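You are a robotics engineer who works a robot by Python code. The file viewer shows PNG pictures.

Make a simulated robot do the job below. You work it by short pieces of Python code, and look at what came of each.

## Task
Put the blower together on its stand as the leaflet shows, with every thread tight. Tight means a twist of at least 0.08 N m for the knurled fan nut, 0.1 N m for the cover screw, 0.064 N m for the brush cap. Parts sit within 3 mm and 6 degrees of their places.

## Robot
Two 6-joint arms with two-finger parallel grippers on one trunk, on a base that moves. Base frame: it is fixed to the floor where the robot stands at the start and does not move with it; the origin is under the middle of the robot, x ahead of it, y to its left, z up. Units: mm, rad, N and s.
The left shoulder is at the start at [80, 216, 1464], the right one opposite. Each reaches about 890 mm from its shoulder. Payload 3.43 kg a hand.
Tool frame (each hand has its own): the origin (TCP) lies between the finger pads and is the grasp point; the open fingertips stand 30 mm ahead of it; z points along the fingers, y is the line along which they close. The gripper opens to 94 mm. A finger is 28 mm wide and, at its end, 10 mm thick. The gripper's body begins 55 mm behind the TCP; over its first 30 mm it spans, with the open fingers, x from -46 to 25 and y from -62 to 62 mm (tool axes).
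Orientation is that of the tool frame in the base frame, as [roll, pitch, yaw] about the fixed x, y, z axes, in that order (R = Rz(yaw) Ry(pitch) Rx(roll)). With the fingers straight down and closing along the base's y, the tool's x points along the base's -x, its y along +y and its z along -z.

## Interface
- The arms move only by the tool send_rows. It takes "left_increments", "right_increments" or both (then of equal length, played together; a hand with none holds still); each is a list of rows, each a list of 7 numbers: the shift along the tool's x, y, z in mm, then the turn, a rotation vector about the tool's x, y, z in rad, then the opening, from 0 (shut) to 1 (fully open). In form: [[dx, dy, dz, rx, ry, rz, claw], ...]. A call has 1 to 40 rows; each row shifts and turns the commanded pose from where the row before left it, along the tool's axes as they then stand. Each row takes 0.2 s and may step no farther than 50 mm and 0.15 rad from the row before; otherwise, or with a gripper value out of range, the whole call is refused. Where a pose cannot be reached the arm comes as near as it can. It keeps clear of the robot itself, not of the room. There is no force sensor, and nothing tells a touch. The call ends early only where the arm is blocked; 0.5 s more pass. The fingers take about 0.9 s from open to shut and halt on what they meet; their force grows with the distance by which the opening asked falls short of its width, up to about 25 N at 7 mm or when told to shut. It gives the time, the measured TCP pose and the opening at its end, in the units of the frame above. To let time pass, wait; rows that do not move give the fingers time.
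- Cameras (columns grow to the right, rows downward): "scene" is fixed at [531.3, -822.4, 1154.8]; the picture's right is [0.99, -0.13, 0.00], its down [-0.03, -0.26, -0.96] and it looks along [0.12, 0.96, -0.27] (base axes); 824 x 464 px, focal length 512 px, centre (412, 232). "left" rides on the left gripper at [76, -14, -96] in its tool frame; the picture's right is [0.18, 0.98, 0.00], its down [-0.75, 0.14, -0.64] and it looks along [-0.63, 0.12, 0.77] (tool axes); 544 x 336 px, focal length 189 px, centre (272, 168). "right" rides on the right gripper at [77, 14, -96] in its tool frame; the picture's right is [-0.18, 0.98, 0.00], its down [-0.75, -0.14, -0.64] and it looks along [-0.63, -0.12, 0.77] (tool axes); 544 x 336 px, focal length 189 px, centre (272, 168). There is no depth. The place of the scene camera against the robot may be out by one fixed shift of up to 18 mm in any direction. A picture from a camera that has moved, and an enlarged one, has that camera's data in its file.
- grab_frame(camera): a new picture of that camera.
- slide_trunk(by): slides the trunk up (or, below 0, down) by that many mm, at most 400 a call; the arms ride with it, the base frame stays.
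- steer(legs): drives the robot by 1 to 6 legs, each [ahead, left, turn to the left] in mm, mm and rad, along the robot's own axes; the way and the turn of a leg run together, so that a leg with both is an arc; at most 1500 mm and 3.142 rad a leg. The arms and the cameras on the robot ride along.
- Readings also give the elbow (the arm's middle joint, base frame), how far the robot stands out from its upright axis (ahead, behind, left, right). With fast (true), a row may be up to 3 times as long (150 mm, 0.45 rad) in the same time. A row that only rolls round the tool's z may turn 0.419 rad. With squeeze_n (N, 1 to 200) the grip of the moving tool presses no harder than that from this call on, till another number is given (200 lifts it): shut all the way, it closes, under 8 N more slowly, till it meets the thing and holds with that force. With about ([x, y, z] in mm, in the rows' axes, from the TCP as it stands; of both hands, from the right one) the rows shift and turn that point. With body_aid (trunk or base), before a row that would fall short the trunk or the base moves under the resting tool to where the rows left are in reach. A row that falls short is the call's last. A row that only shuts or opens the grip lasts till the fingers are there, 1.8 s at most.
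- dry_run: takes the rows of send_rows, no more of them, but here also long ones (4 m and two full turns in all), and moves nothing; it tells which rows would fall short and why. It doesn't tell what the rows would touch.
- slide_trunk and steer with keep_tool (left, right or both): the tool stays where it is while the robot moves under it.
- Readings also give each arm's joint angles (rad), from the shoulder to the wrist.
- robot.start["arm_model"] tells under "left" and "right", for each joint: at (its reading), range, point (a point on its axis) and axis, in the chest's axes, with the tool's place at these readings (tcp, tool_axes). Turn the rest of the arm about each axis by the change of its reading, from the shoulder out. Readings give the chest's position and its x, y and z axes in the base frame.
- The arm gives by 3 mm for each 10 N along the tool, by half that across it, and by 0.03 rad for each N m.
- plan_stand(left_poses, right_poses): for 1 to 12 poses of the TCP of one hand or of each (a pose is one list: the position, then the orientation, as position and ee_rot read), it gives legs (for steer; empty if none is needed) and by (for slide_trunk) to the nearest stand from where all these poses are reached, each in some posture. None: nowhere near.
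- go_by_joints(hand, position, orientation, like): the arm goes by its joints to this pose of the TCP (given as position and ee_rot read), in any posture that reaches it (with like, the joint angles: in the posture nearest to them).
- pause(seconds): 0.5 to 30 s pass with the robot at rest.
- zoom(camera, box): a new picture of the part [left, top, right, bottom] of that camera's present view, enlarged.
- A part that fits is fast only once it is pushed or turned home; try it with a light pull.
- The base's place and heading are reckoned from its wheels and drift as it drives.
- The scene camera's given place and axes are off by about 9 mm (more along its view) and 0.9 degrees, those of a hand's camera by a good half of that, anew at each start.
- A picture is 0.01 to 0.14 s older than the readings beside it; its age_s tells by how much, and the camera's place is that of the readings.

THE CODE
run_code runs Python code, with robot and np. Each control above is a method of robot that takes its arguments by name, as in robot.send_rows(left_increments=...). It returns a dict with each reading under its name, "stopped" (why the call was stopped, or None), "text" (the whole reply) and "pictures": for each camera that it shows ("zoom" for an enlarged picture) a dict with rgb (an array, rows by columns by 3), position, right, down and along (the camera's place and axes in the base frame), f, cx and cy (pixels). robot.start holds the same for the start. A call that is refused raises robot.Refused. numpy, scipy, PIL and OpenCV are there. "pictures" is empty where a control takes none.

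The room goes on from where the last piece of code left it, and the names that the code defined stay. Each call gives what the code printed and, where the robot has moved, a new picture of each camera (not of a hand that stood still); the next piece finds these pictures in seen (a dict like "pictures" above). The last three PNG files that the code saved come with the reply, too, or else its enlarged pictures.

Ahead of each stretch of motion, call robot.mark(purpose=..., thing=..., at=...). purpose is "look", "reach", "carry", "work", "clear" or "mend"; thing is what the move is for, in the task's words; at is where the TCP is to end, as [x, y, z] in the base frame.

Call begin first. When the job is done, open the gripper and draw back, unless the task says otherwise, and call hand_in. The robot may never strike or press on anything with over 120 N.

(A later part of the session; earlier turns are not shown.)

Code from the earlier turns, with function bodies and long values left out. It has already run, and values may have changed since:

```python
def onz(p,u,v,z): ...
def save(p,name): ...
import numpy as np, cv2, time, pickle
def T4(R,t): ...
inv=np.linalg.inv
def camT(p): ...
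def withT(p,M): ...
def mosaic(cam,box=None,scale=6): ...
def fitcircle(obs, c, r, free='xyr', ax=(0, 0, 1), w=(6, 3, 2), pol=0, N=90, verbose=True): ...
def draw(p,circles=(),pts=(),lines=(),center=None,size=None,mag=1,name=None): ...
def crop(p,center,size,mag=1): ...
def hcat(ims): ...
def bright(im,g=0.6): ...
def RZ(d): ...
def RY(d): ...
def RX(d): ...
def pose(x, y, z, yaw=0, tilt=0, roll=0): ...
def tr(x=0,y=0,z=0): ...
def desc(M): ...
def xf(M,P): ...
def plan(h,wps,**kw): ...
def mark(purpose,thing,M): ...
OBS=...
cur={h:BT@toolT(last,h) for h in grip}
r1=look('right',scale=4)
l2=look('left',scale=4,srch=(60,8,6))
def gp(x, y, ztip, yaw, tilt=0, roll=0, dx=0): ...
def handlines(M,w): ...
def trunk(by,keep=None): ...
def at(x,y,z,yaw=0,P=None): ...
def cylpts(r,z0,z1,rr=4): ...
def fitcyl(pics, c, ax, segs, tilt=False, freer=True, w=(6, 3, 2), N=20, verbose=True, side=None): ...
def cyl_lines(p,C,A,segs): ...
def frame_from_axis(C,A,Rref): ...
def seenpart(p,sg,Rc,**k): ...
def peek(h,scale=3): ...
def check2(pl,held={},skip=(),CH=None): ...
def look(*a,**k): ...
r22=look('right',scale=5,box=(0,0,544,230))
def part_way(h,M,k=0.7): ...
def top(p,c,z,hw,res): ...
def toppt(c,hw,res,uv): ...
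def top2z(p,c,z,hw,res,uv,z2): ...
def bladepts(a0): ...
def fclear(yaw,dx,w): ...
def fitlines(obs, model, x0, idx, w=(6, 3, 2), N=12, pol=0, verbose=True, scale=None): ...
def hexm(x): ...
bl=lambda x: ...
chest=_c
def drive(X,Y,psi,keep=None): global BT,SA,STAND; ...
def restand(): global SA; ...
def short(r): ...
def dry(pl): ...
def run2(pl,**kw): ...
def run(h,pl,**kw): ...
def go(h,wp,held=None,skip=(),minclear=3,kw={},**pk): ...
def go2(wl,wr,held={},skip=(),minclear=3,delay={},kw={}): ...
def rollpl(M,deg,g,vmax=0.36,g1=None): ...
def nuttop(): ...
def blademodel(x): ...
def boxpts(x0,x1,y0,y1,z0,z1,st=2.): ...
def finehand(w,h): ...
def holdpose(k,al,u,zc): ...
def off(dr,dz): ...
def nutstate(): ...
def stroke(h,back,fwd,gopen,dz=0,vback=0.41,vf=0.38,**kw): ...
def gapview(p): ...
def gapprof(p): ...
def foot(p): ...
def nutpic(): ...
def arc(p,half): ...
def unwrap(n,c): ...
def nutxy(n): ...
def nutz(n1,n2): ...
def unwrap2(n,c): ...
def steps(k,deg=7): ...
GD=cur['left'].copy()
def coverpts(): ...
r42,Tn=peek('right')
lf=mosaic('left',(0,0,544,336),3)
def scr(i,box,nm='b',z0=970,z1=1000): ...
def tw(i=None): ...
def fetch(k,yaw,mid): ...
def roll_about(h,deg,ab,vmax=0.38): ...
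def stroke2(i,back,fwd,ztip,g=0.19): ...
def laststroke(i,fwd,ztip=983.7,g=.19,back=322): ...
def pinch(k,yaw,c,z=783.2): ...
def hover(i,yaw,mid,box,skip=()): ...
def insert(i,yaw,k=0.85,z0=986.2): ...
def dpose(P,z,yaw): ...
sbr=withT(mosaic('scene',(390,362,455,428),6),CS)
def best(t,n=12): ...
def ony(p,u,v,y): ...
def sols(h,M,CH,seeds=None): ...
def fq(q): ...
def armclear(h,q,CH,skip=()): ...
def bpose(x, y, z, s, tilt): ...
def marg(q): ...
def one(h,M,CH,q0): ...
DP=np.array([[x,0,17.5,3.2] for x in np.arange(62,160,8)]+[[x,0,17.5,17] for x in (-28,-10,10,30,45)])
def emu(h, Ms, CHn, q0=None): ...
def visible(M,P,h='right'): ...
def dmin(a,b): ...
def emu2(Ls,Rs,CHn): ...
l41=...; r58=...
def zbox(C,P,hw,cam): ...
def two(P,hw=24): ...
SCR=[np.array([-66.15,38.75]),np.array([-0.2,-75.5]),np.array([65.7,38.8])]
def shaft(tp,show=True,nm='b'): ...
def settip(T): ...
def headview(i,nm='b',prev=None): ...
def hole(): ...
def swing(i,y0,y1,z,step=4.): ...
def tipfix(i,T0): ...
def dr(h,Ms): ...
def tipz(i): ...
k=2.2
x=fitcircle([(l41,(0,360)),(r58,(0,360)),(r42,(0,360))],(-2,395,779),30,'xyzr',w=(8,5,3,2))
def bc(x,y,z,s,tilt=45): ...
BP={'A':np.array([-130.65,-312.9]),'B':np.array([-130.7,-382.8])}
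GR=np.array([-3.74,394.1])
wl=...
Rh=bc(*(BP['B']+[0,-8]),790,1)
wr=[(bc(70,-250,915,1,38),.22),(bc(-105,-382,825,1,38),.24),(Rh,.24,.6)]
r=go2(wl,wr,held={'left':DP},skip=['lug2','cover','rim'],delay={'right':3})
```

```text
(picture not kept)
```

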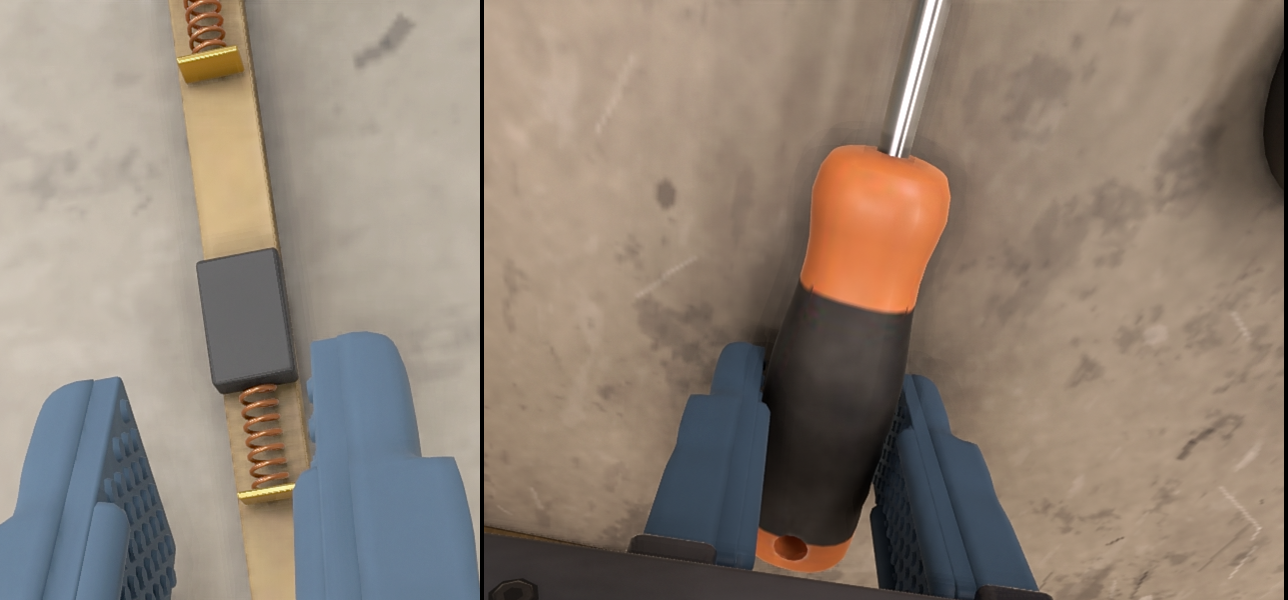

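```python
r=go('left',[(tr(0,0,-0.3)@GD,0,.2)],skip=['table'])
l43,Tn=peek('left')
mark('clear','screwdriver',tr(0,0,40)@GD)
r=run('left',[(cur['left'],.52)])
l44=look('left');save(hcat([l43['rgb'][:600,500:1300],l44['rgb'][:600,500:1300]]),'b')
```

```text
left rows 4 unreach [] q_end [-0.02  0.29  0.    1.05 -0.01 -1.27  0.1 ] maxdq 0.02 
  near {}
t 414.5 left read p=[ 94.24 298.81 793.49] zaxis=[ 0.076  0.004 -0.997] yaw=4.67 w 32.5
loc n 424 med 0.03 sd [0.01 0.01 0.  ]
left seen p=[ 95.75 299.84 793.99] zaxis=[ 0.076  0.006 -0.997] yaw=4.54 diff(tool) [ 0.53 -0.65 -0.99] [0.002 0.    0.003]
t 415.2 left read p=[ 94.36 298.88 793.19] zaxis=[ 0.073  0.006 -0.997] yaw=5.02 w 48.6
loc n 410 med 0.03 sd [0.01 0.01 0.  ]
left seen p=[ 95.95 299.87 793.62] zaxis=[ 0.074  0.007 -0.997] yaw=4.89 diff(tool) [ 0.35 -0.63 -0.61] [ 0.001  0.002 -0.003]
at 415 s; pictures: scene, left, a.png, b.png
```

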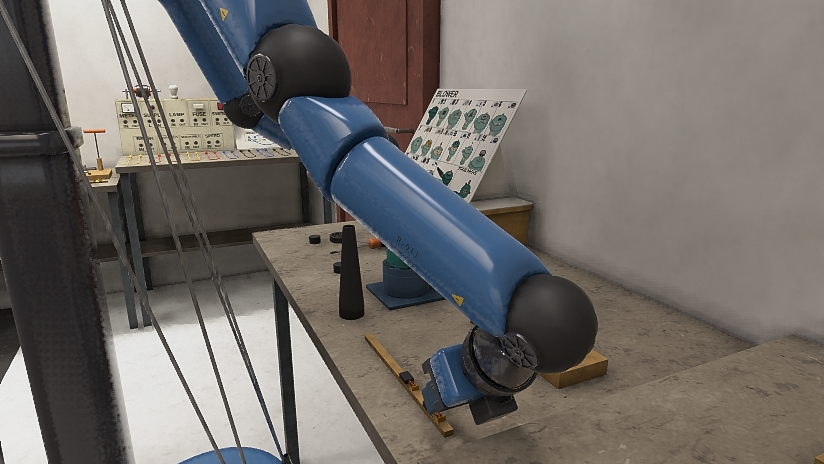

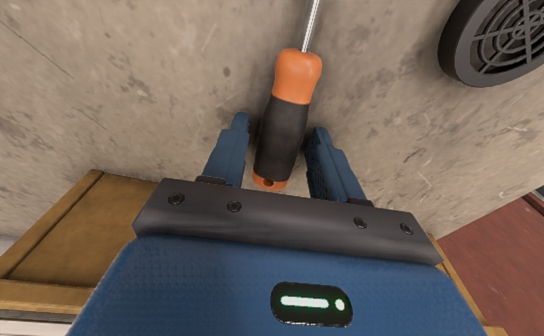

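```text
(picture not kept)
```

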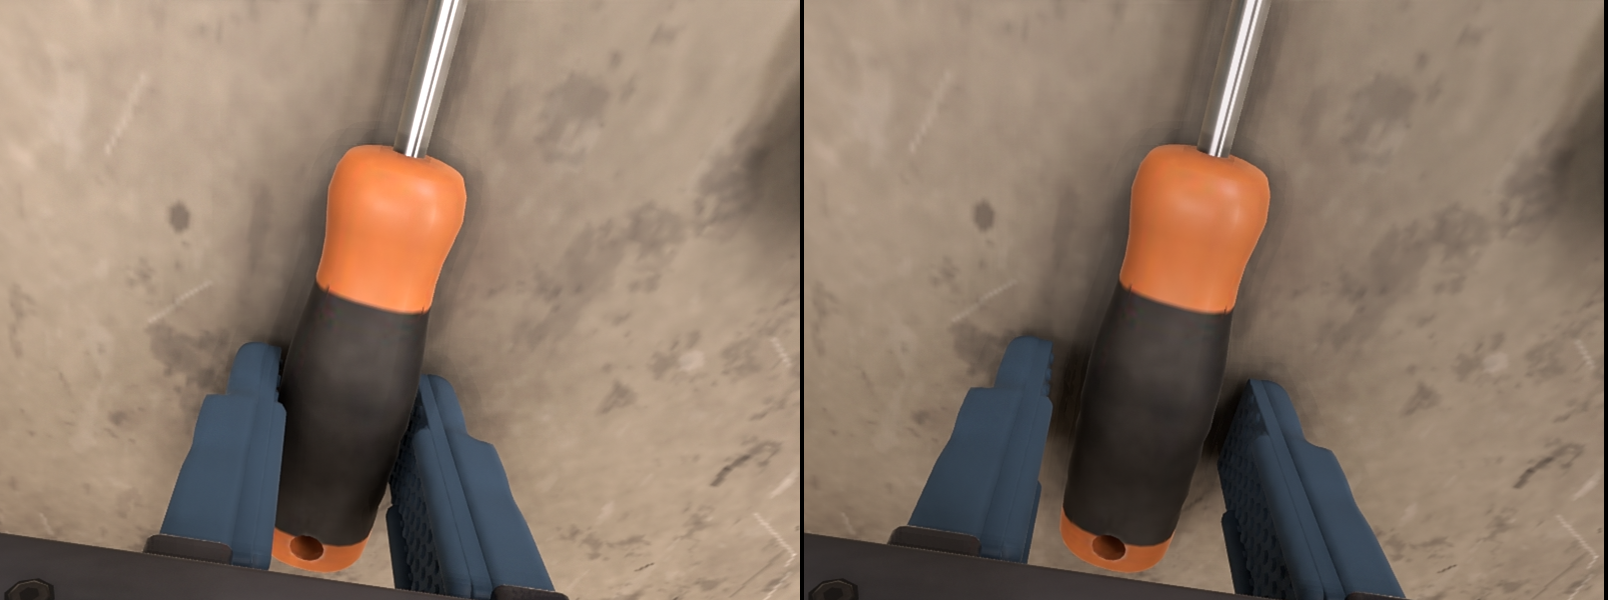

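```python
OBS['driver']=('b',(-66,278,760),(146,320,794))
for t in (0,10,15,20):
    for yaw in (-60,-40,-20):
        print(t,yaw,[round(one('left',gp(0,0,z,yaw,t),chest(),[-.7,.3,0,1.4,0,-1.8,0])[1],2) for z in (990,1010,1020)],end=' | ')
    print()
save(hcat([crop(dict(lf),(520,470),(260,200),4)['rgb'],bright(top(l2,GR,774.2,35,0.1),.6)]),'a')
```

```text
0 -60 [-1, -1, -1] | 0 -40 [-1, -1, -1] | 0 -20 [-1, -1, -1] | 
10 -60 [0.11, 0.05, 0.02] | 10 -40 [0.12, 0.06, 0.03] | 10 -20 [0.11, 0.05, 0.02] | 
15 -60 [0.18, 0.12, 0.09] | 15 -40 [0.2, 0.14, 0.11] | 15 -20 [0.18, 0.12, 0.09] | 
20 -60 [0.26, 0.2, 0.17] | 20 -40 [0.28, 0.22, 0.19] | 20 -20 [0.26, 0.2, 0.17] |
at 415 s; pictures: a.png
```

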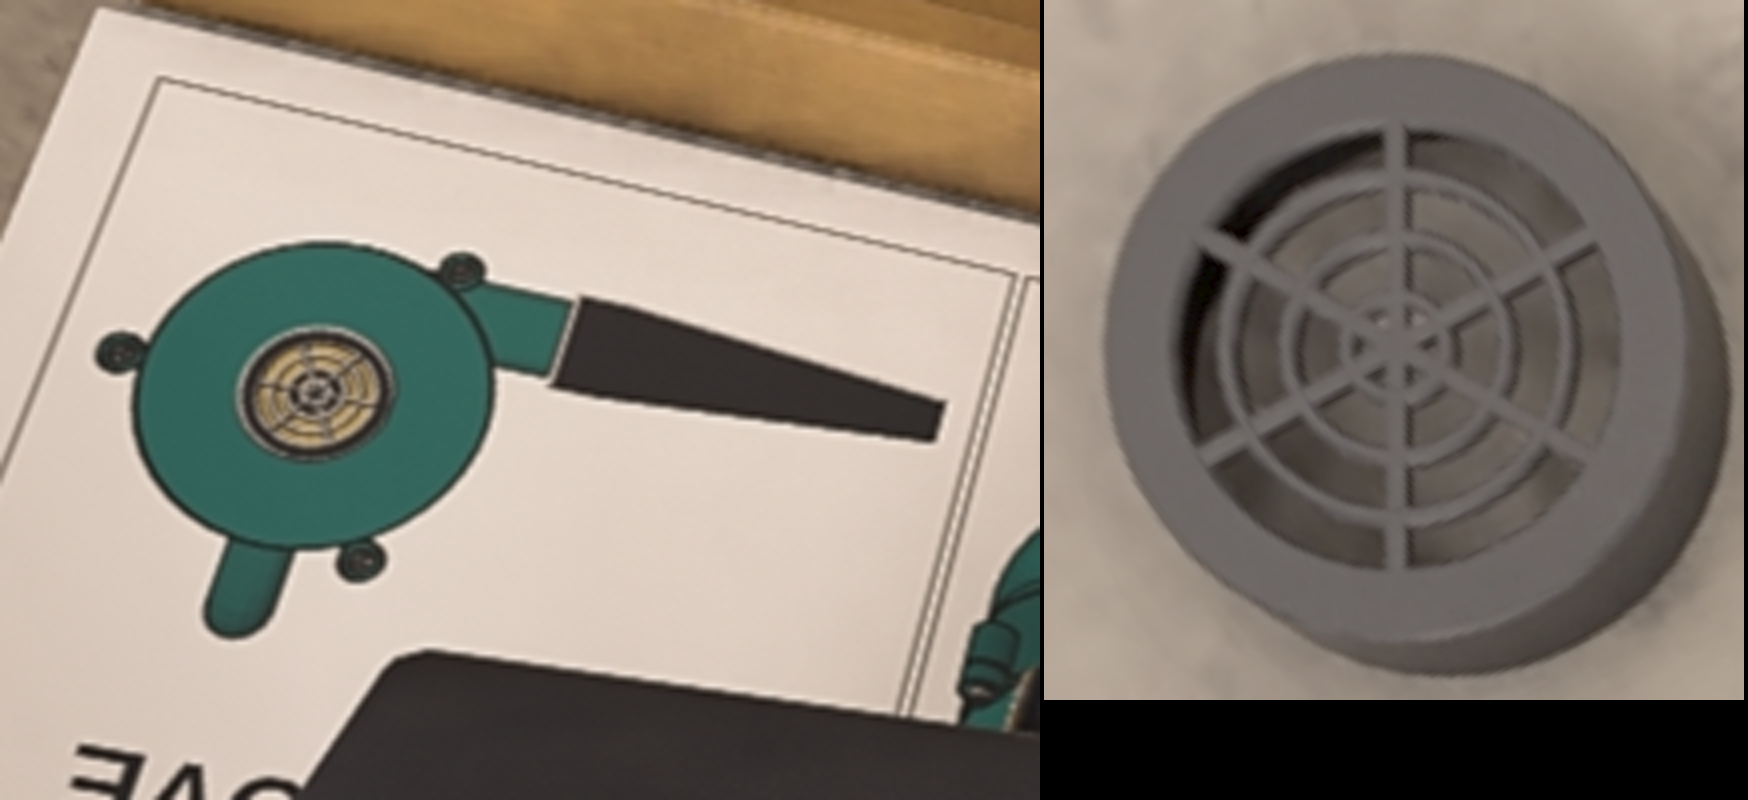

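```python
GG=gp(GR[0]+1,GR[1],765,-10,15)
mark('reach','grille',GG)
r=go('left',[(tr(0,0,42)@cur['left'],.52,.8),(tr(10,-10,52)@GG,.8),(tr(0,0,18)@GG,.8,.6)],skip=['driver'],minclear=1)
if r:
    l45=look('left')
    x=fitcircle([(l45,(0,360))],(*GR,774.2),29.26,'xy',w=(5,3,2))
    save(bright(draw(l45,[(x[:3],x[3])],lines=handlines(GG,58.5),center=x[:3],size=(700,500),mag=1.5),.7),'b')
```

```text
left rows 8 unreach [] q_end [ 0.32 -0.1   0.    1.57  0.13 -1.24 -0.53] maxdq 0.19 
  near {('hand', 'table'): (6.3, 0), ('hand', 'grille'): (12.4, 7)}
t 417.1 left read p=[-10.34 393.24 810.9 ] zaxis=[ 0.256 -0.043 -0.966] yaw=-9.79 w 74.8
loc n 858 med 0.043 sd [0.01 0.   0.01]
left seen p=[-10.36 395.3  811.88] zaxis=[ 0.256 -0.043 -0.966] yaw=-9.87 diff(tool) [-0.02 -0.14  0.1 ] [-0.003 -0.    -0.002]
circle [ -3.66 393.62 774.2   29.26] n 86 med 0.83
at 417 s; pictures: scene, left, a.png, b.png
```

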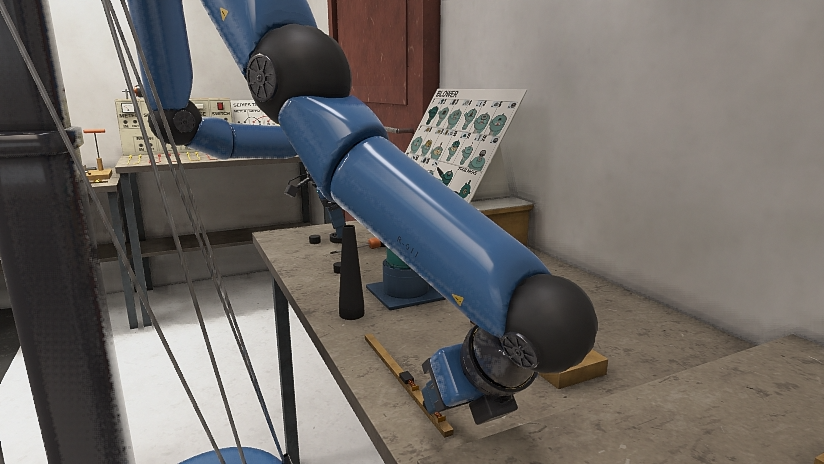

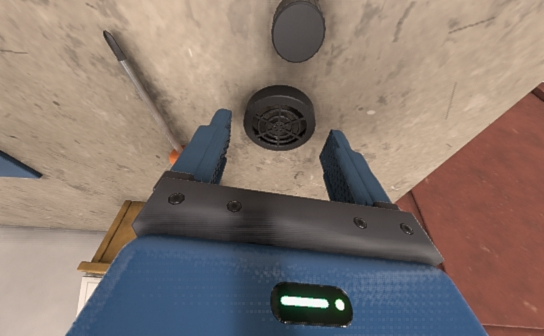

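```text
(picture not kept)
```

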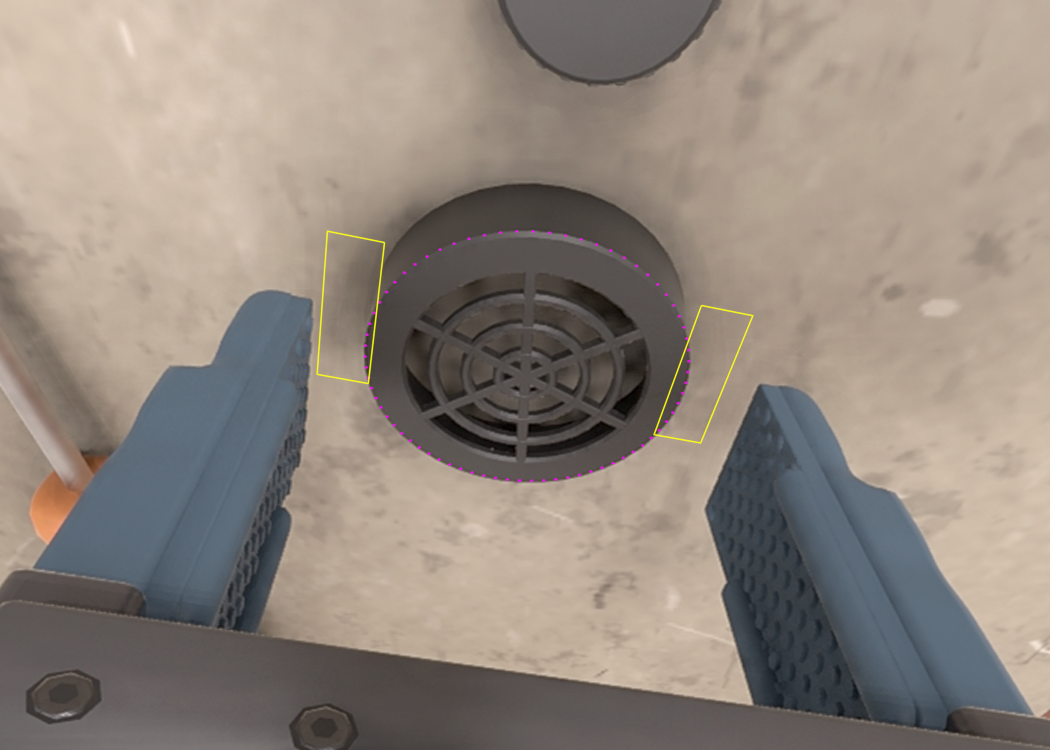

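```python
l45c=withT(mosaic('left',(255,0,345,75),6),camT(l45))
GR=np.array([-3.7,393.8]);GG=gp(GR[0]+1,GR[1],765,-10,15)
pl=plan('left',[(GG,.74,.35)])+[(GG,0.)]
r=run('left',pl)
l46=look('left');l46z=withT(mosaic('left',(215,90,335,185),6),camT(l46))
x=fitcircle([(l46z,(0,360))],(*GR,774.2),22.2,'xyr',w=(8,5,3))
x2=fitcircle([(l46z,(130,230))],(*GR,760),29.3,'xy',w=(6,4,3))
save(bright(draw(l46z,[(x[:3],x[3]),((x[0],x[1],760),29.3),((x[0],x[1],773.5),29.3)],mag=1.6),.7),'b')
```

```text
t 419.4 left read p=[-10.95 393.63 793.5 ] zaxis=[ 0.255 -0.043 -0.966] yaw=-10.11 w 58.4
loc n 742 med 0.048 sd [0.01 0.01 0.01]
left seen p=[-10.45 394.92 793.71] zaxis=[ 0.255 -0.042 -0.966] yaw=-10.18 diff(tool) [ 0.13 -0.24  0.24] [-0.003  0.001  0.004]
circle [ -3.45 393.7  774.2   22.03] n 80 med 0.16
circle [ -3.34 393.7  760.    29.3 ] n 90 med 0.36
at 419 s; pictures: scene, left, a.png, b.png
```

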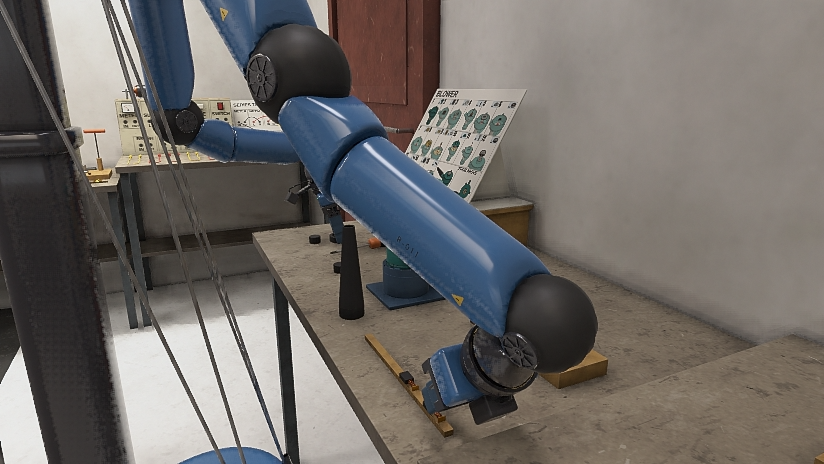

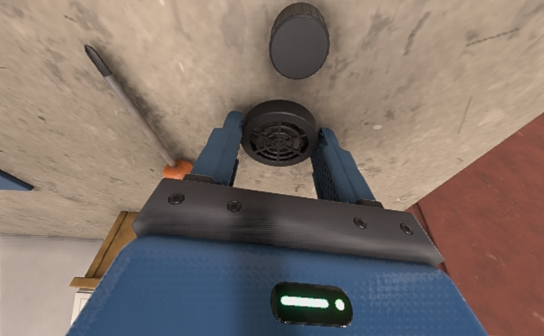

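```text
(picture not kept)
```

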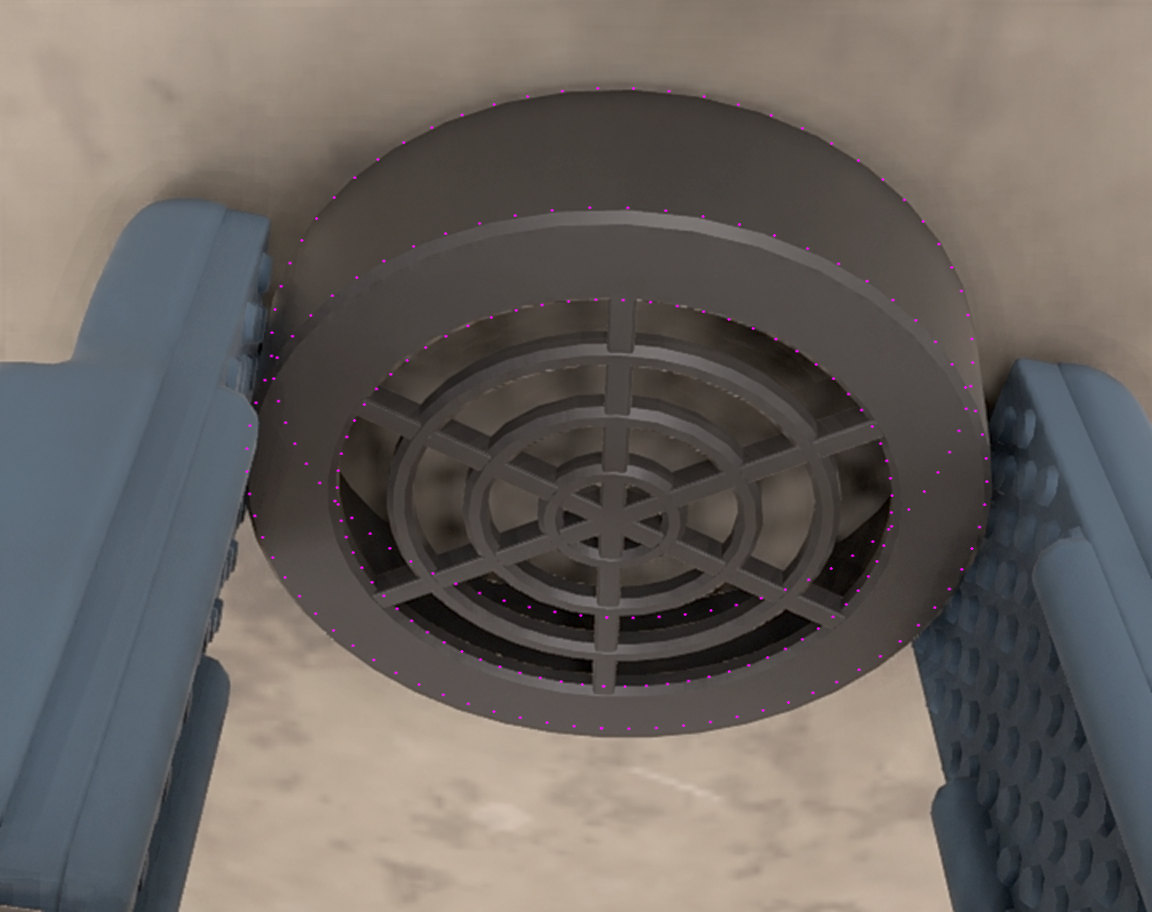

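```python
PG=inv(cur['left'])@tr(-3.35,393.7,760);OBS.pop('grille')
IC=np.array([-0.3,0.3]);hp=xf(PG,cylpts(29.3,0,14))
mark('carry','grille',at(*IC,985,-30.8,PG))
r=go('left',[(at(-3,385,815,-3,PG),0),(at(0,220,990,-15,PG),0),(at(0,40,1013,-28,PG),0),(at(*IC,1011,-30.8,PG),0),(at(*IC,1004,-30.8,PG),0,.5)],held=hp,skip=['table'])
if r:
    l47=look('left');l47z=withT(mosaic('left',(215,70,335,185),6),camT(l47))
    G=cur['left']@PG;print(desc(G))
    x=fitcircle([(l47z,(70,210))],(*IC,977.2),26.05,'xy',w=(8,5,3))
    x1=fitcircle([(l47z,(90,190))],(*IC,996.3),26.05,'xy',w=(6,4,3))
    x2=fitcircle([(l47z,(0,360))],xf(G,np.array([0,0,14.2])),22.03,'xy',w=(6,4,3));print(xf(G,np.array([0,0,14.2])))
    save(bright(draw(l47z,[(x[:3],x[3]),(x1[:3],x1[3]),(G[:3,3],29.3)],mag=1.5),.7),'b')
```

```text
left rows 15 unreach [] q_end [-0.71  0.24  0.    1.89 -0.   -1.87 -0.01] maxdq 0.13 
  near {('held', 'cap2'): (24.9, 0), ('hand', 'inlet'): (10.8, 14), ('held', 'inlet'): (6.8, 14)}
t 422.8 left read p=[  -4.48    4.59 1040.25] zaxis=[ 0.193 -0.171 -0.966] yaw=-40.87 w 58.4
loc n 1086 med 0.047 sd [0.02 0.01 0.01]
left seen p=[  -5.21    4.72 1040.07] zaxis=[ 0.194 -0.17  -0.966] yaw=-40.88 diff(tool) [-1.19  0.18 -2.11] [ 0.005  0.001 -0.003]
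p=[   0.14   -0.1  1006.35] zaxis=[0.004 0.004 1.   ] yaw=-30.70
circle [  0.51   0.43 977.2   26.05] n 43 med 0.28
circle [ -0.01   0.7  996.3   26.05] n 81 med 0.17
circle [   0.16   -0.04 1020.55   22.03] n 77 med 0.46
[   0.195   -0.041 1020.548]
at 423 s; pictures: scene, left, a.png, b.png
```

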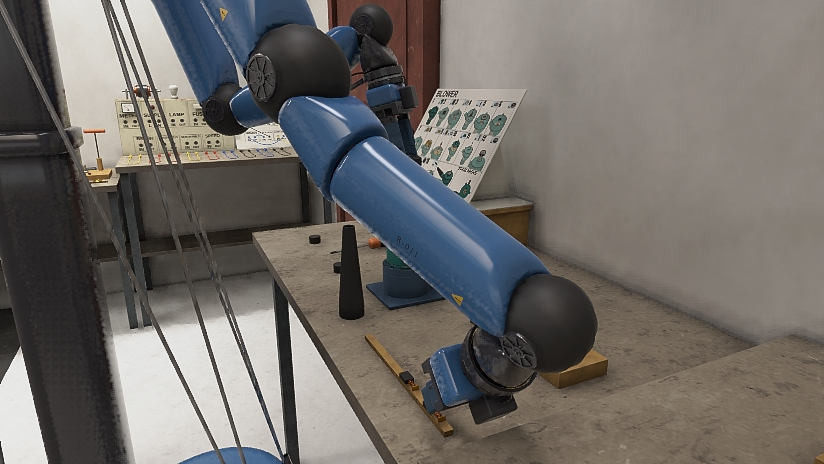

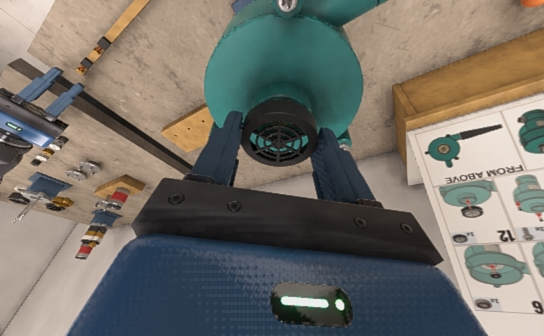

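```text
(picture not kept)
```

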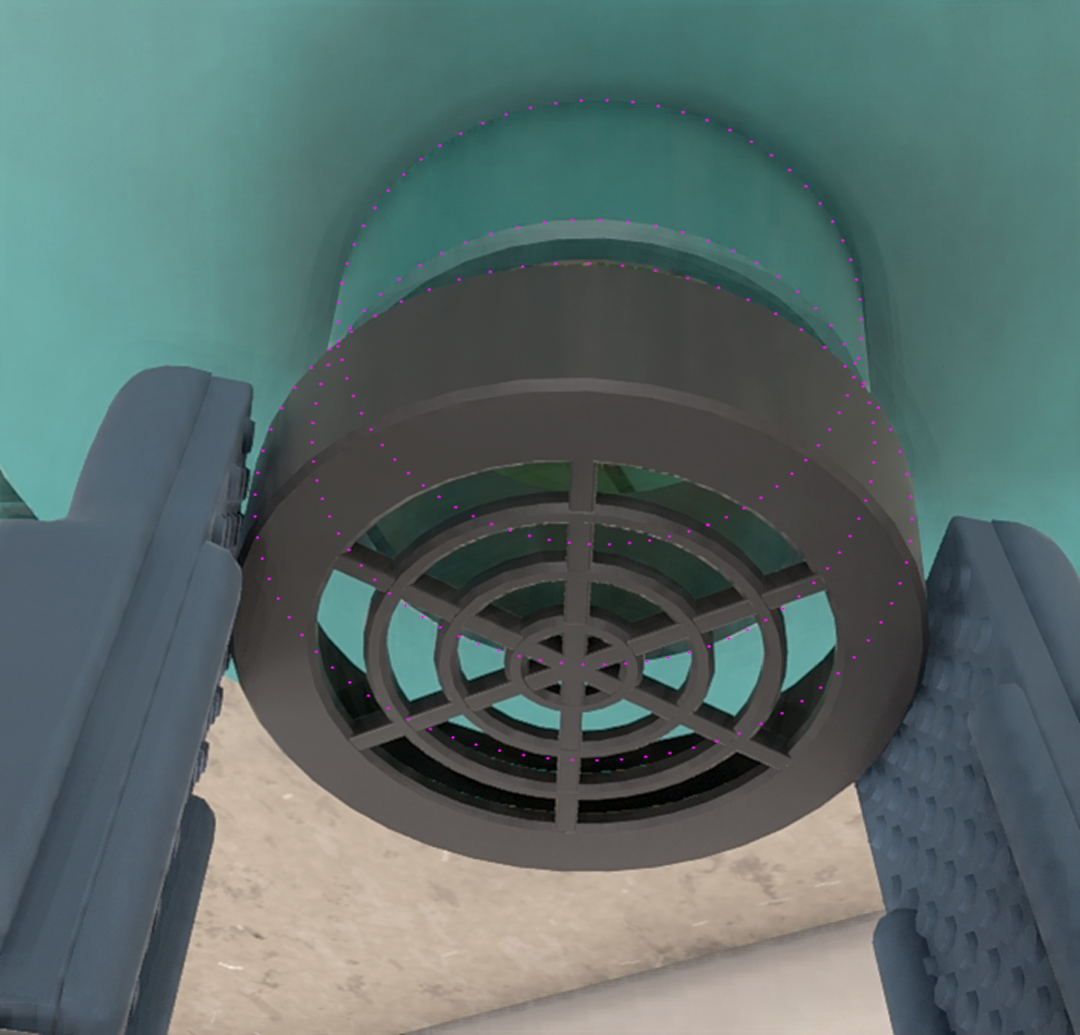

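```python
IC=np.array([0.1,0.55])
M=part_way('left',at(*IC,1000,-30.8,PG),0.8)
r=go('left',[(M,0,.25),(at(*IC,988,-30.8,PG),0,.12)],skip=list(OBS))
def grl(nm='b'):
    p,Tn=peek('left');G=Tn@PG;pz=withT(mosaic('left',(215,70,335,185),6),camT(p))
    x2=fitcircle([(pz,(0,360))],xf(G,np.array([0,0,14.2])),22.03,'xyz',w=(6,4,3));print('in hand says',xf(G,np.array([0,0,14.2])).round(2),'cmd bottom',(cur['left']@PG)[:3,3].round(2))
    save(bright(draw(pz,[((0.5,0.45,977.2),26.05),(G[:3,3],29.3)],mag=1.3),.7),nm);return p,pz
o=grl()
```

```text
left rows 5 unreach [] q_end [-0.71  0.22  0.    1.86 -0.   -1.82 -0.01] maxdq 0.02 
  near {}
t 424.0 left read p=[  -5.55    5.85 1022.15] zaxis=[ 0.204 -0.168 -0.964] yaw=-40.77 w 58.4
loc n 1051 med 0.044 sd [0.02 0.01 0.01]
left seen p=[  -5.55    5.61 1022.22] zaxis=[ 0.204 -0.165 -0.965] yaw=-40.85 diff(tool) [ 0.23  0.17 -0.59] [-0.006 -0.004 -0.001]
circle [  -0.14    1.09 1002.94   22.03] n 83 med 0.31
in hand says [   0.07    0.96 1002.74] cmd bottom [  0.1    0.55 988.  ]
at 424 s; pictures: scene, left, a.png, b.png
```

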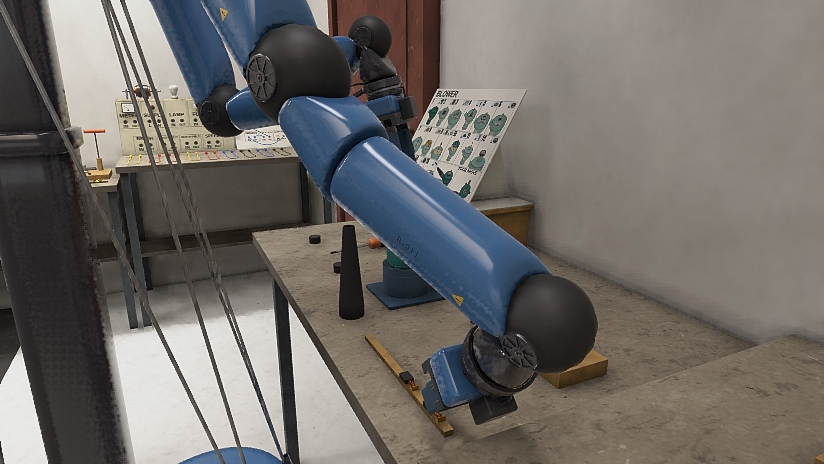

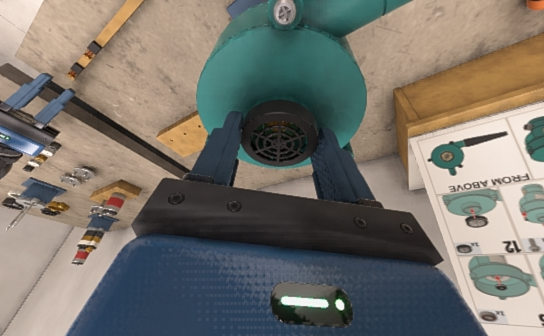

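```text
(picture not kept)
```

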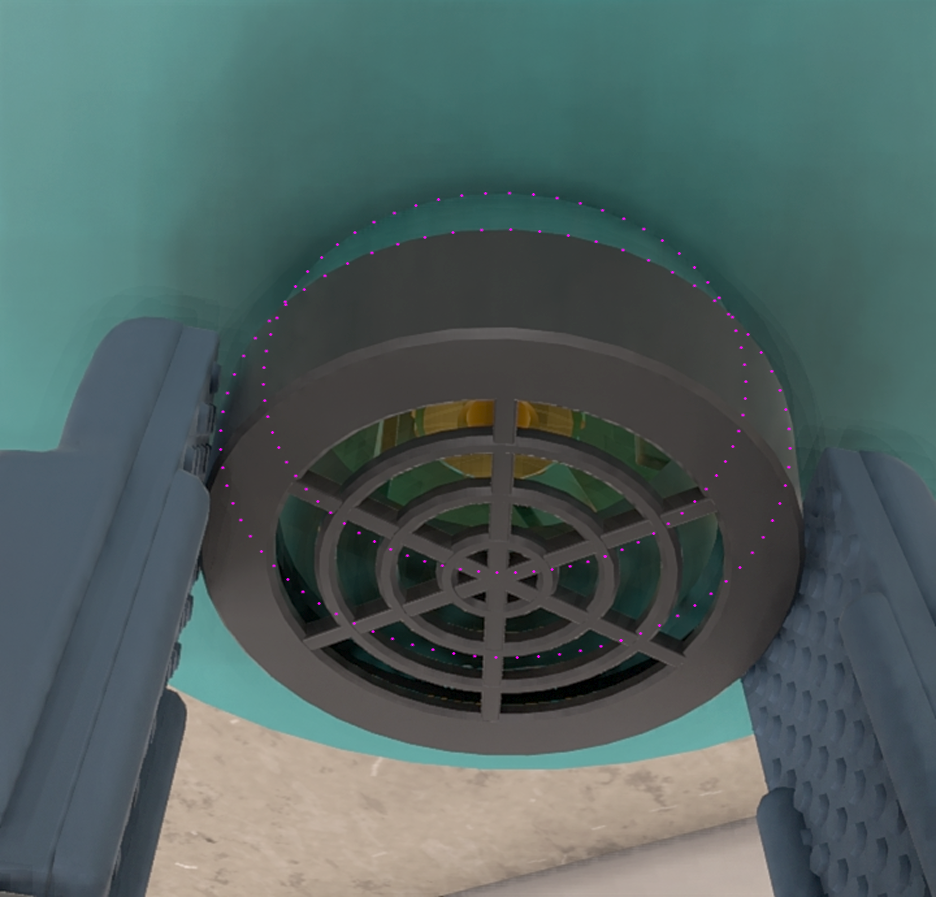

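```python
mark('work','grille',at(*IC,985,-30.8,PG))
r=go('left',[(at(*IC,980,-30.8,PG),0,.1)],skip=list(OBS));o=grl()
```

```text
left rows 4 unreach [] q_end [-0.71  0.21  0.    1.84 -0.   -1.8  -0.01] maxdq 0.01 
  near {}
t 425.0 left read p=[  -5.72    4.65 1019.65] zaxis=[ 0.206 -0.174 -0.963] yaw=-40.88 w 58.5
loc n 1009 med 0.045 sd [0.02 0.01 0.01]
left seen p=[  -5.52    5.35 1018.46] zaxis=[ 0.206 -0.171 -0.964] yaw=-40.85 diff(tool) [-1.05  0.01 -4.63] [-0.002 -0.009 -0.002]
circle [  0.1    0.6  999.07  22.03] n 82 med 0.22
in hand says [  0.13   0.57 999.02] cmd bottom [  0.1    0.55 980.  ]
at 425 s; pictures: scene, left, a.png, b.png
```

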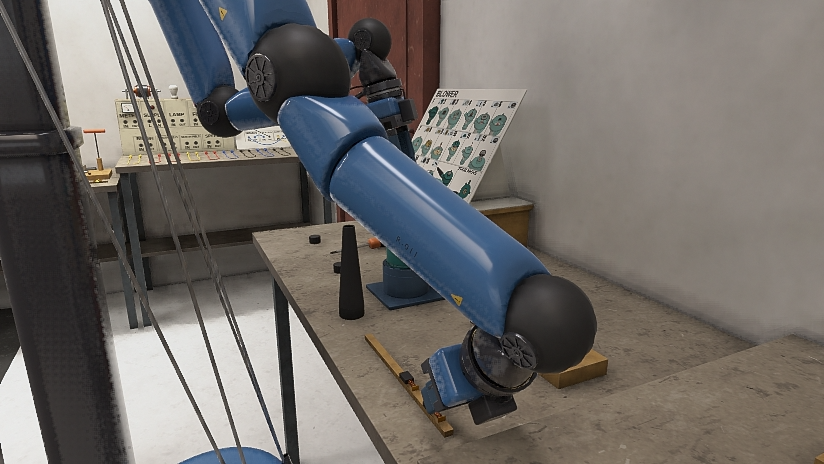

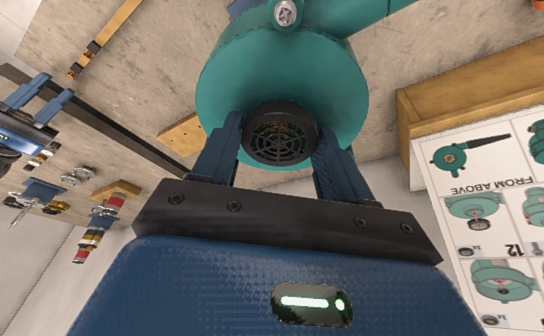

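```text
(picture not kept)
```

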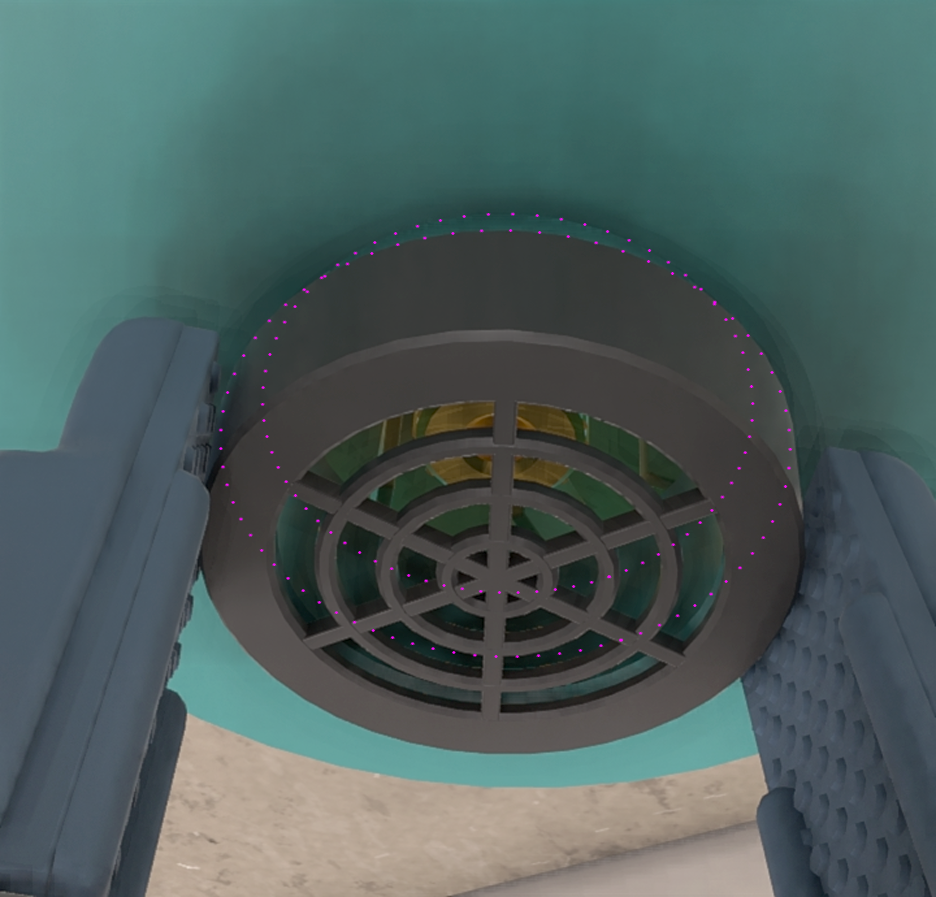

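```python
r=go('left',[(at(*IC,986.6,-30.8,PG),0,.1)],skip=list(OBS));o=grl()
```

```text
left rows 4 unreach [] q_end [-0.71  0.22  0.    1.86 -0.   -1.82 -0.01] maxdq 0.01 
  near {}
t 425.9 left read p=[  -5.66    4.52 1019.65] zaxis=[ 0.202 -0.167 -0.965] yaw=-40.73 w 58.5
loc n 1017 med 0.044 sd [0.02 0.01 0.01]
left seen p=[  -5.45    5.32 1018.5 ] zaxis=[ 0.204 -0.169 -0.964] yaw=-40.85 diff(tool) [0.57 0.   1.72] [-0.002 -0.007 -0.002]
circle [  0.19   0.57 999.03  22.03] n 83 med 0.21
in hand says [  0.16   0.58 999.04] cmd bottom [  0.1    0.55 986.6 ]
at 426 s; pictures: scene, a.png, b.png
```

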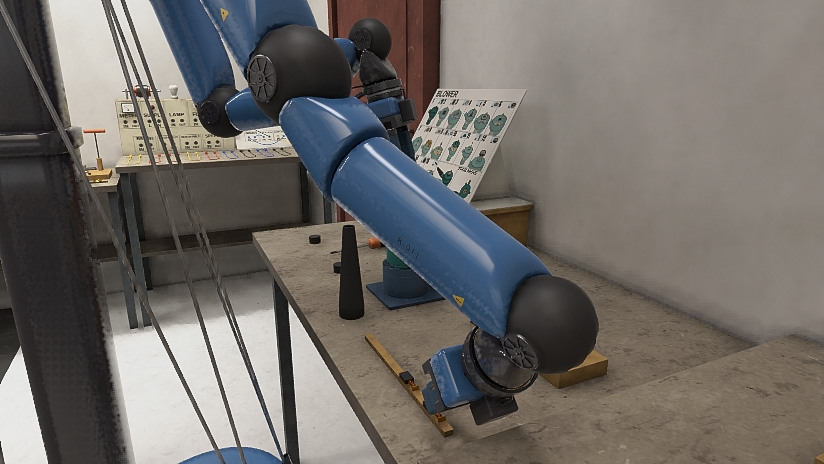

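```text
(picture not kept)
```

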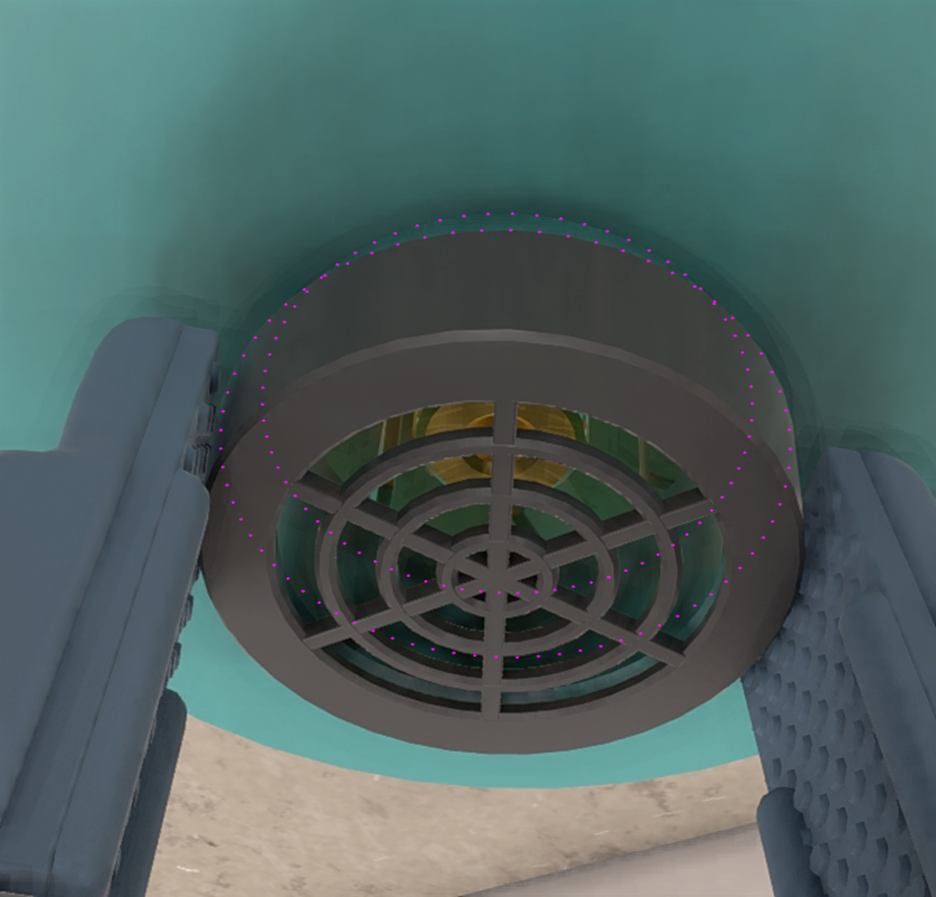

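```python
OBS['inlet']=('c',0.1,0.55,29.4,970,999.2)
M=at(*IC,985.2,-30.8,PG);mark('clear','grille',tr(0,0,22)@M)
r=run('left',[(M,0.),(M,.76)])
mark('reach','brush cap',gp(-71,400,766,30))
r=go('left',[(tr(0,0,22)@M,.76,.7),(gp(-20,130,1005,-22,14),.6),(gp(-62,350,880,18,4),.46),(gp(-71,400,820,30),.46),(gp(-71,400,795,30),.46,.6)],skip=['inlet'])
l48=look('left');r61=look('right');r61z=withT(mosaic('right',(235,30,300,170),6),camT(r61))
def brushm(x):
    # x: X,Yfront,ztop,yaw,pitch,dir
    F=T4(RZ(x[3])@RX(x[4]*x[5]),x[:3]);s=x[5];w=6.2
    P=lambda a,b,c: xf(F,np.array([a,-s*b,c]))
    return [(P(-w,0,-.2),P(-w,19.5,-.2)),(P(w,0,-.2),P(w,19.5,-.2)),(P(-w,0,-.2),P(w,0,-.2)),(P(-w,19.5,-.2),P(w,19.5,-.2)),(P(-5,36.7,0),P(5,36.7,0)),(P(-5,37.6,0),P(5,37.6,0))]
xb=fitlines([(r61z,[0,1,2])],brushm,[-130.7,-345.6,774.7,0,0,1],[0,1,3],w=(5,3,2))
xa=fitlines([(r61z,[0,1,2])],brushm,[-130.65,-275.7,774.7,0,0,1],[0,1,3],w=(5,3,2))
save(hcat([bright(draw(r61z,lines=brushm(xb),center=(-130.7,-365,774),size=(200,320),mag=2.8),.7),bright(draw(r61z,lines=brushm(xa),center=(-130.7,-295,774),size=(200,320),mag=2.8),.7),cv2.resize(l48['rgb'][:,400:1250],None,fx=.8,fy=.8)]),'b')
```

```text
t 426.9 left read p=[  -4.81    4.88 1018.85] zaxis=[ 0.202 -0.169 -0.965] yaw=-40.75 w 71.1
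left rows 15 unreach [] q_end [ 0.31 -0.14  0.    1.67 -0.   -1.54  0.21] maxdq 0.12 
  near {('hand', 'lug3'): (23.5, 0), ('hand', 'cover'): (12.0, 0), ('hand', 'cap2'): (20.4, 14)}
t 430.5 left read p=[-70.81 399.19 824.3 ] zaxis=[ 0.    -0.004 -1.   ] yaw=30.11 w 43.9
loc n 453 med 0.034 sd [0.01 0.02 0.01]
left seen p=[-71.12 401.52 825.  ] zaxis=[ 0.    -0.002 -1.   ] yaw=29.89 diff(tool) [-0.66  1.38 -0.  ] [0.002 0.001 0.002]
loc n 467 med 0.034 sd [0.02 0.03 0.02]
right seen p=[-131.41 -402.65  820.79] zaxis=[ 0.003  0.706 -0.709] yaw=-90.04 diff(tool) [ 0.07 -0.09 -0.03] [ 0. -0. -0.]
lines [-131.02 -345.48  774.7     0.18    0.      1.  ] n 36 med 0.22
lines [-130.99 -275.34  774.7     0.17    0.      1.  ] n 36 med 0.16
at 431 s; pictures: scene, left, a.png, b.png
```

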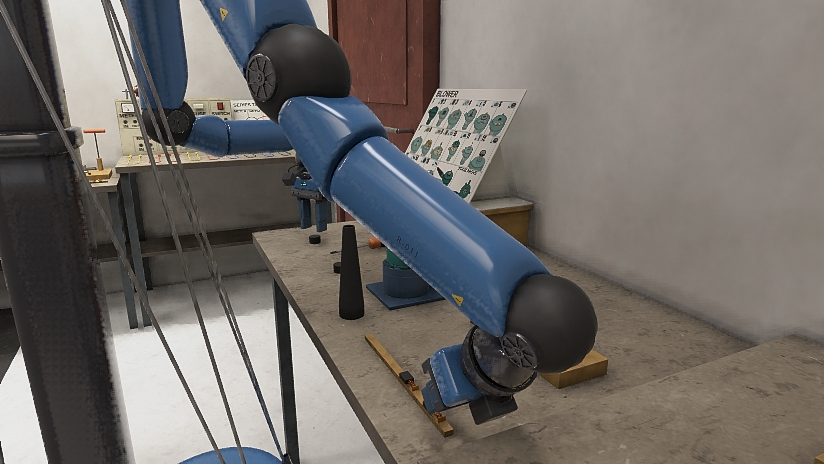

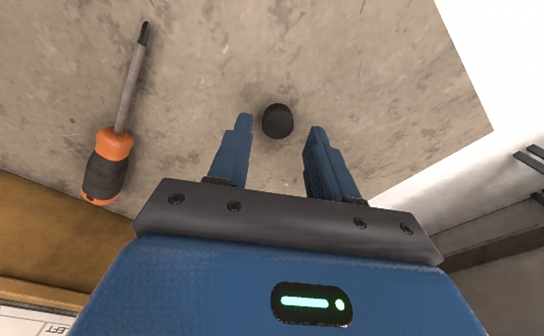

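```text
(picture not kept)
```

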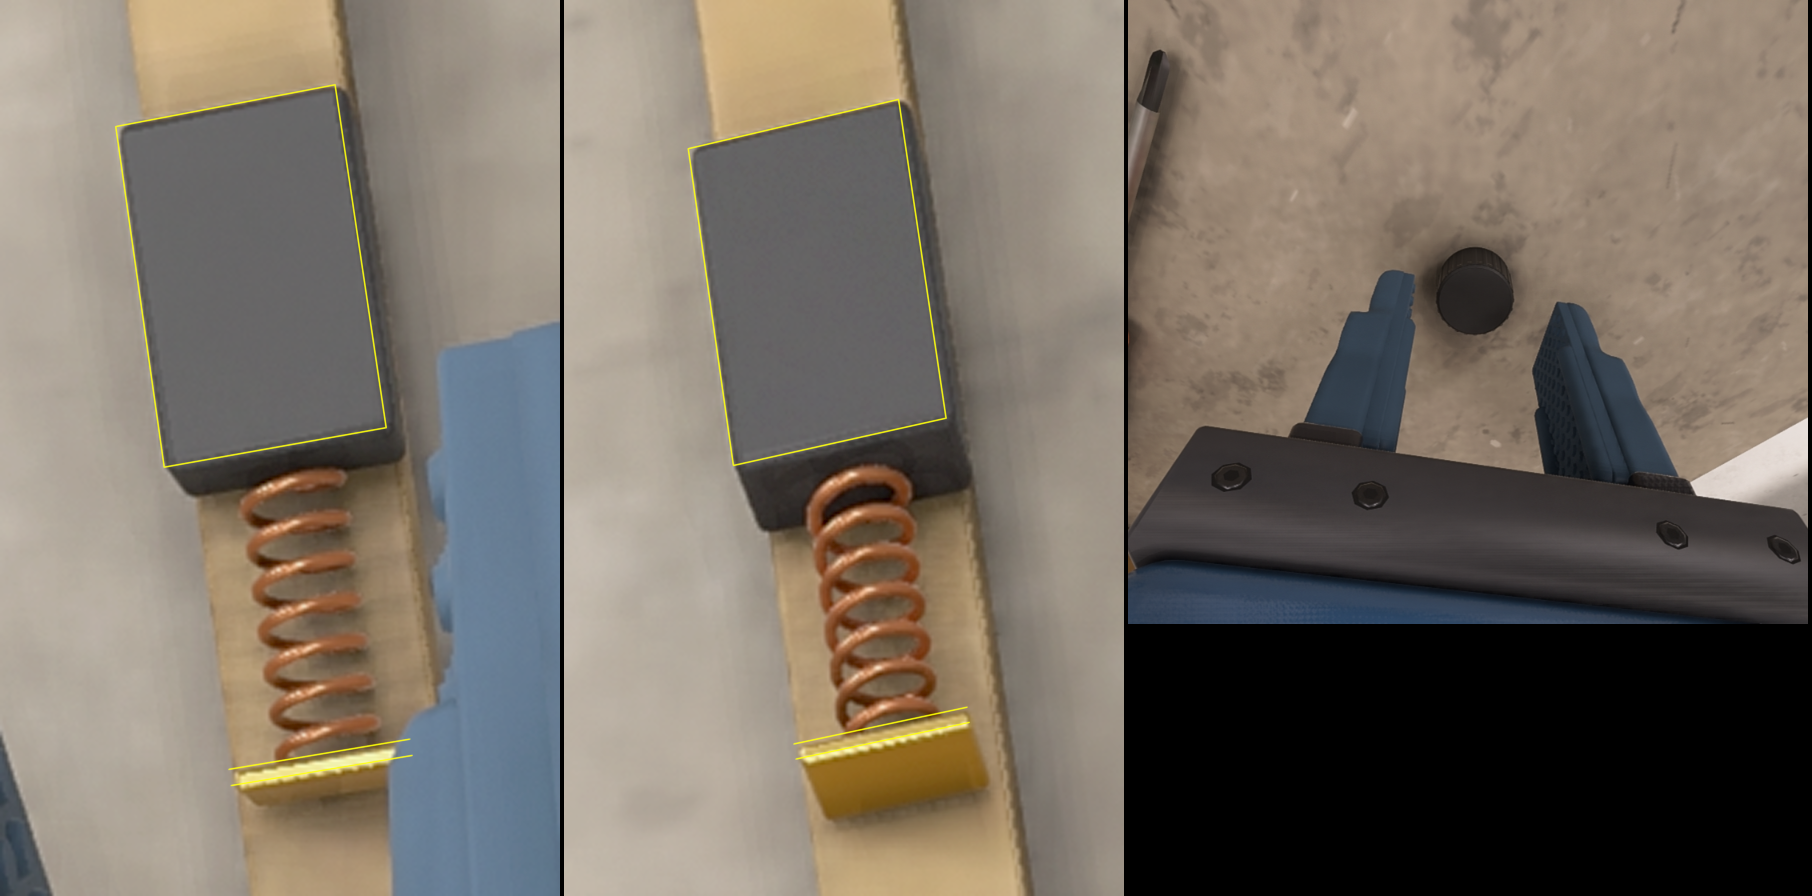

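```python
BP={'A':np.array([-131.0,-312.8]),'B':np.array([-131.0,-382.9])};VC=np.array([-14,0,30.])
mark('reach','carbon brush',bc(*BP['B'],768.4,1))
M=part_way('right',bc(*BP['B'],768.4,1),0.95)
r=go('right',[(bc(*BP['B'],778,1),.22,.4),(M,.22,.25)],skip=list(OBS))
r62=look('right');print(xf(cur['right'],VC))
```

```text
right rows 4 unreach [(3, np.float64(1.2))] q_end [ 1.07  0.66  0.    0.22  0.35 -1.59  0.38] maxdq 0.22 
  near {}
NOT RUN
loc n 466 med 0.034 sd [0.02 0.03 0.02]
right seen p=[-131.41 -402.65  820.78] zaxis=[ 0.003  0.706 -0.709] yaw=-90.04 diff(tool) [ 0.45 -0.01 -1.05] [-0. -0. -0.]
[-131.313 -391.403  789.647]
at 431 s; pictures: a.png
```

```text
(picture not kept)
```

```python
trunk(-14)
M=part_way('right',bc(*BP['B'],768.4,1),0.95)
r=go('right',[(bc(*BP['B'],773,1),.22,.4),(M,.22,.25)],skip=list(OBS))
r62=look('right');print(xf(cur['right'],VC))
```

```text
trunk -14.0 [188.7, 46.5, 1429.1] [-760.0, 80.0]
right rows 3 unreach [] q_end [ 1.07  0.52  0.    0.53  0.35 -1.76  0.44] maxdq 0.01 
  near {}
t 432.4 right read p=[-129.02 -394.73  800.73] zaxis=[-0.004  0.708 -0.706] yaw=-89.95 w 21.1
loc n 431 med 0.035 sd [0.02 0.03 0.02]
right seen p=[-130.83 -394.86  799.73] zaxis=[-0.001  0.709 -0.706] yaw=-90.05 diff(tool) [-0.31  0.17 -0.61] [0.001 0.002 0.003]
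[-130.913 -383.481  768.641]
at 432 s; pictures: scene, right, left, a.png
```

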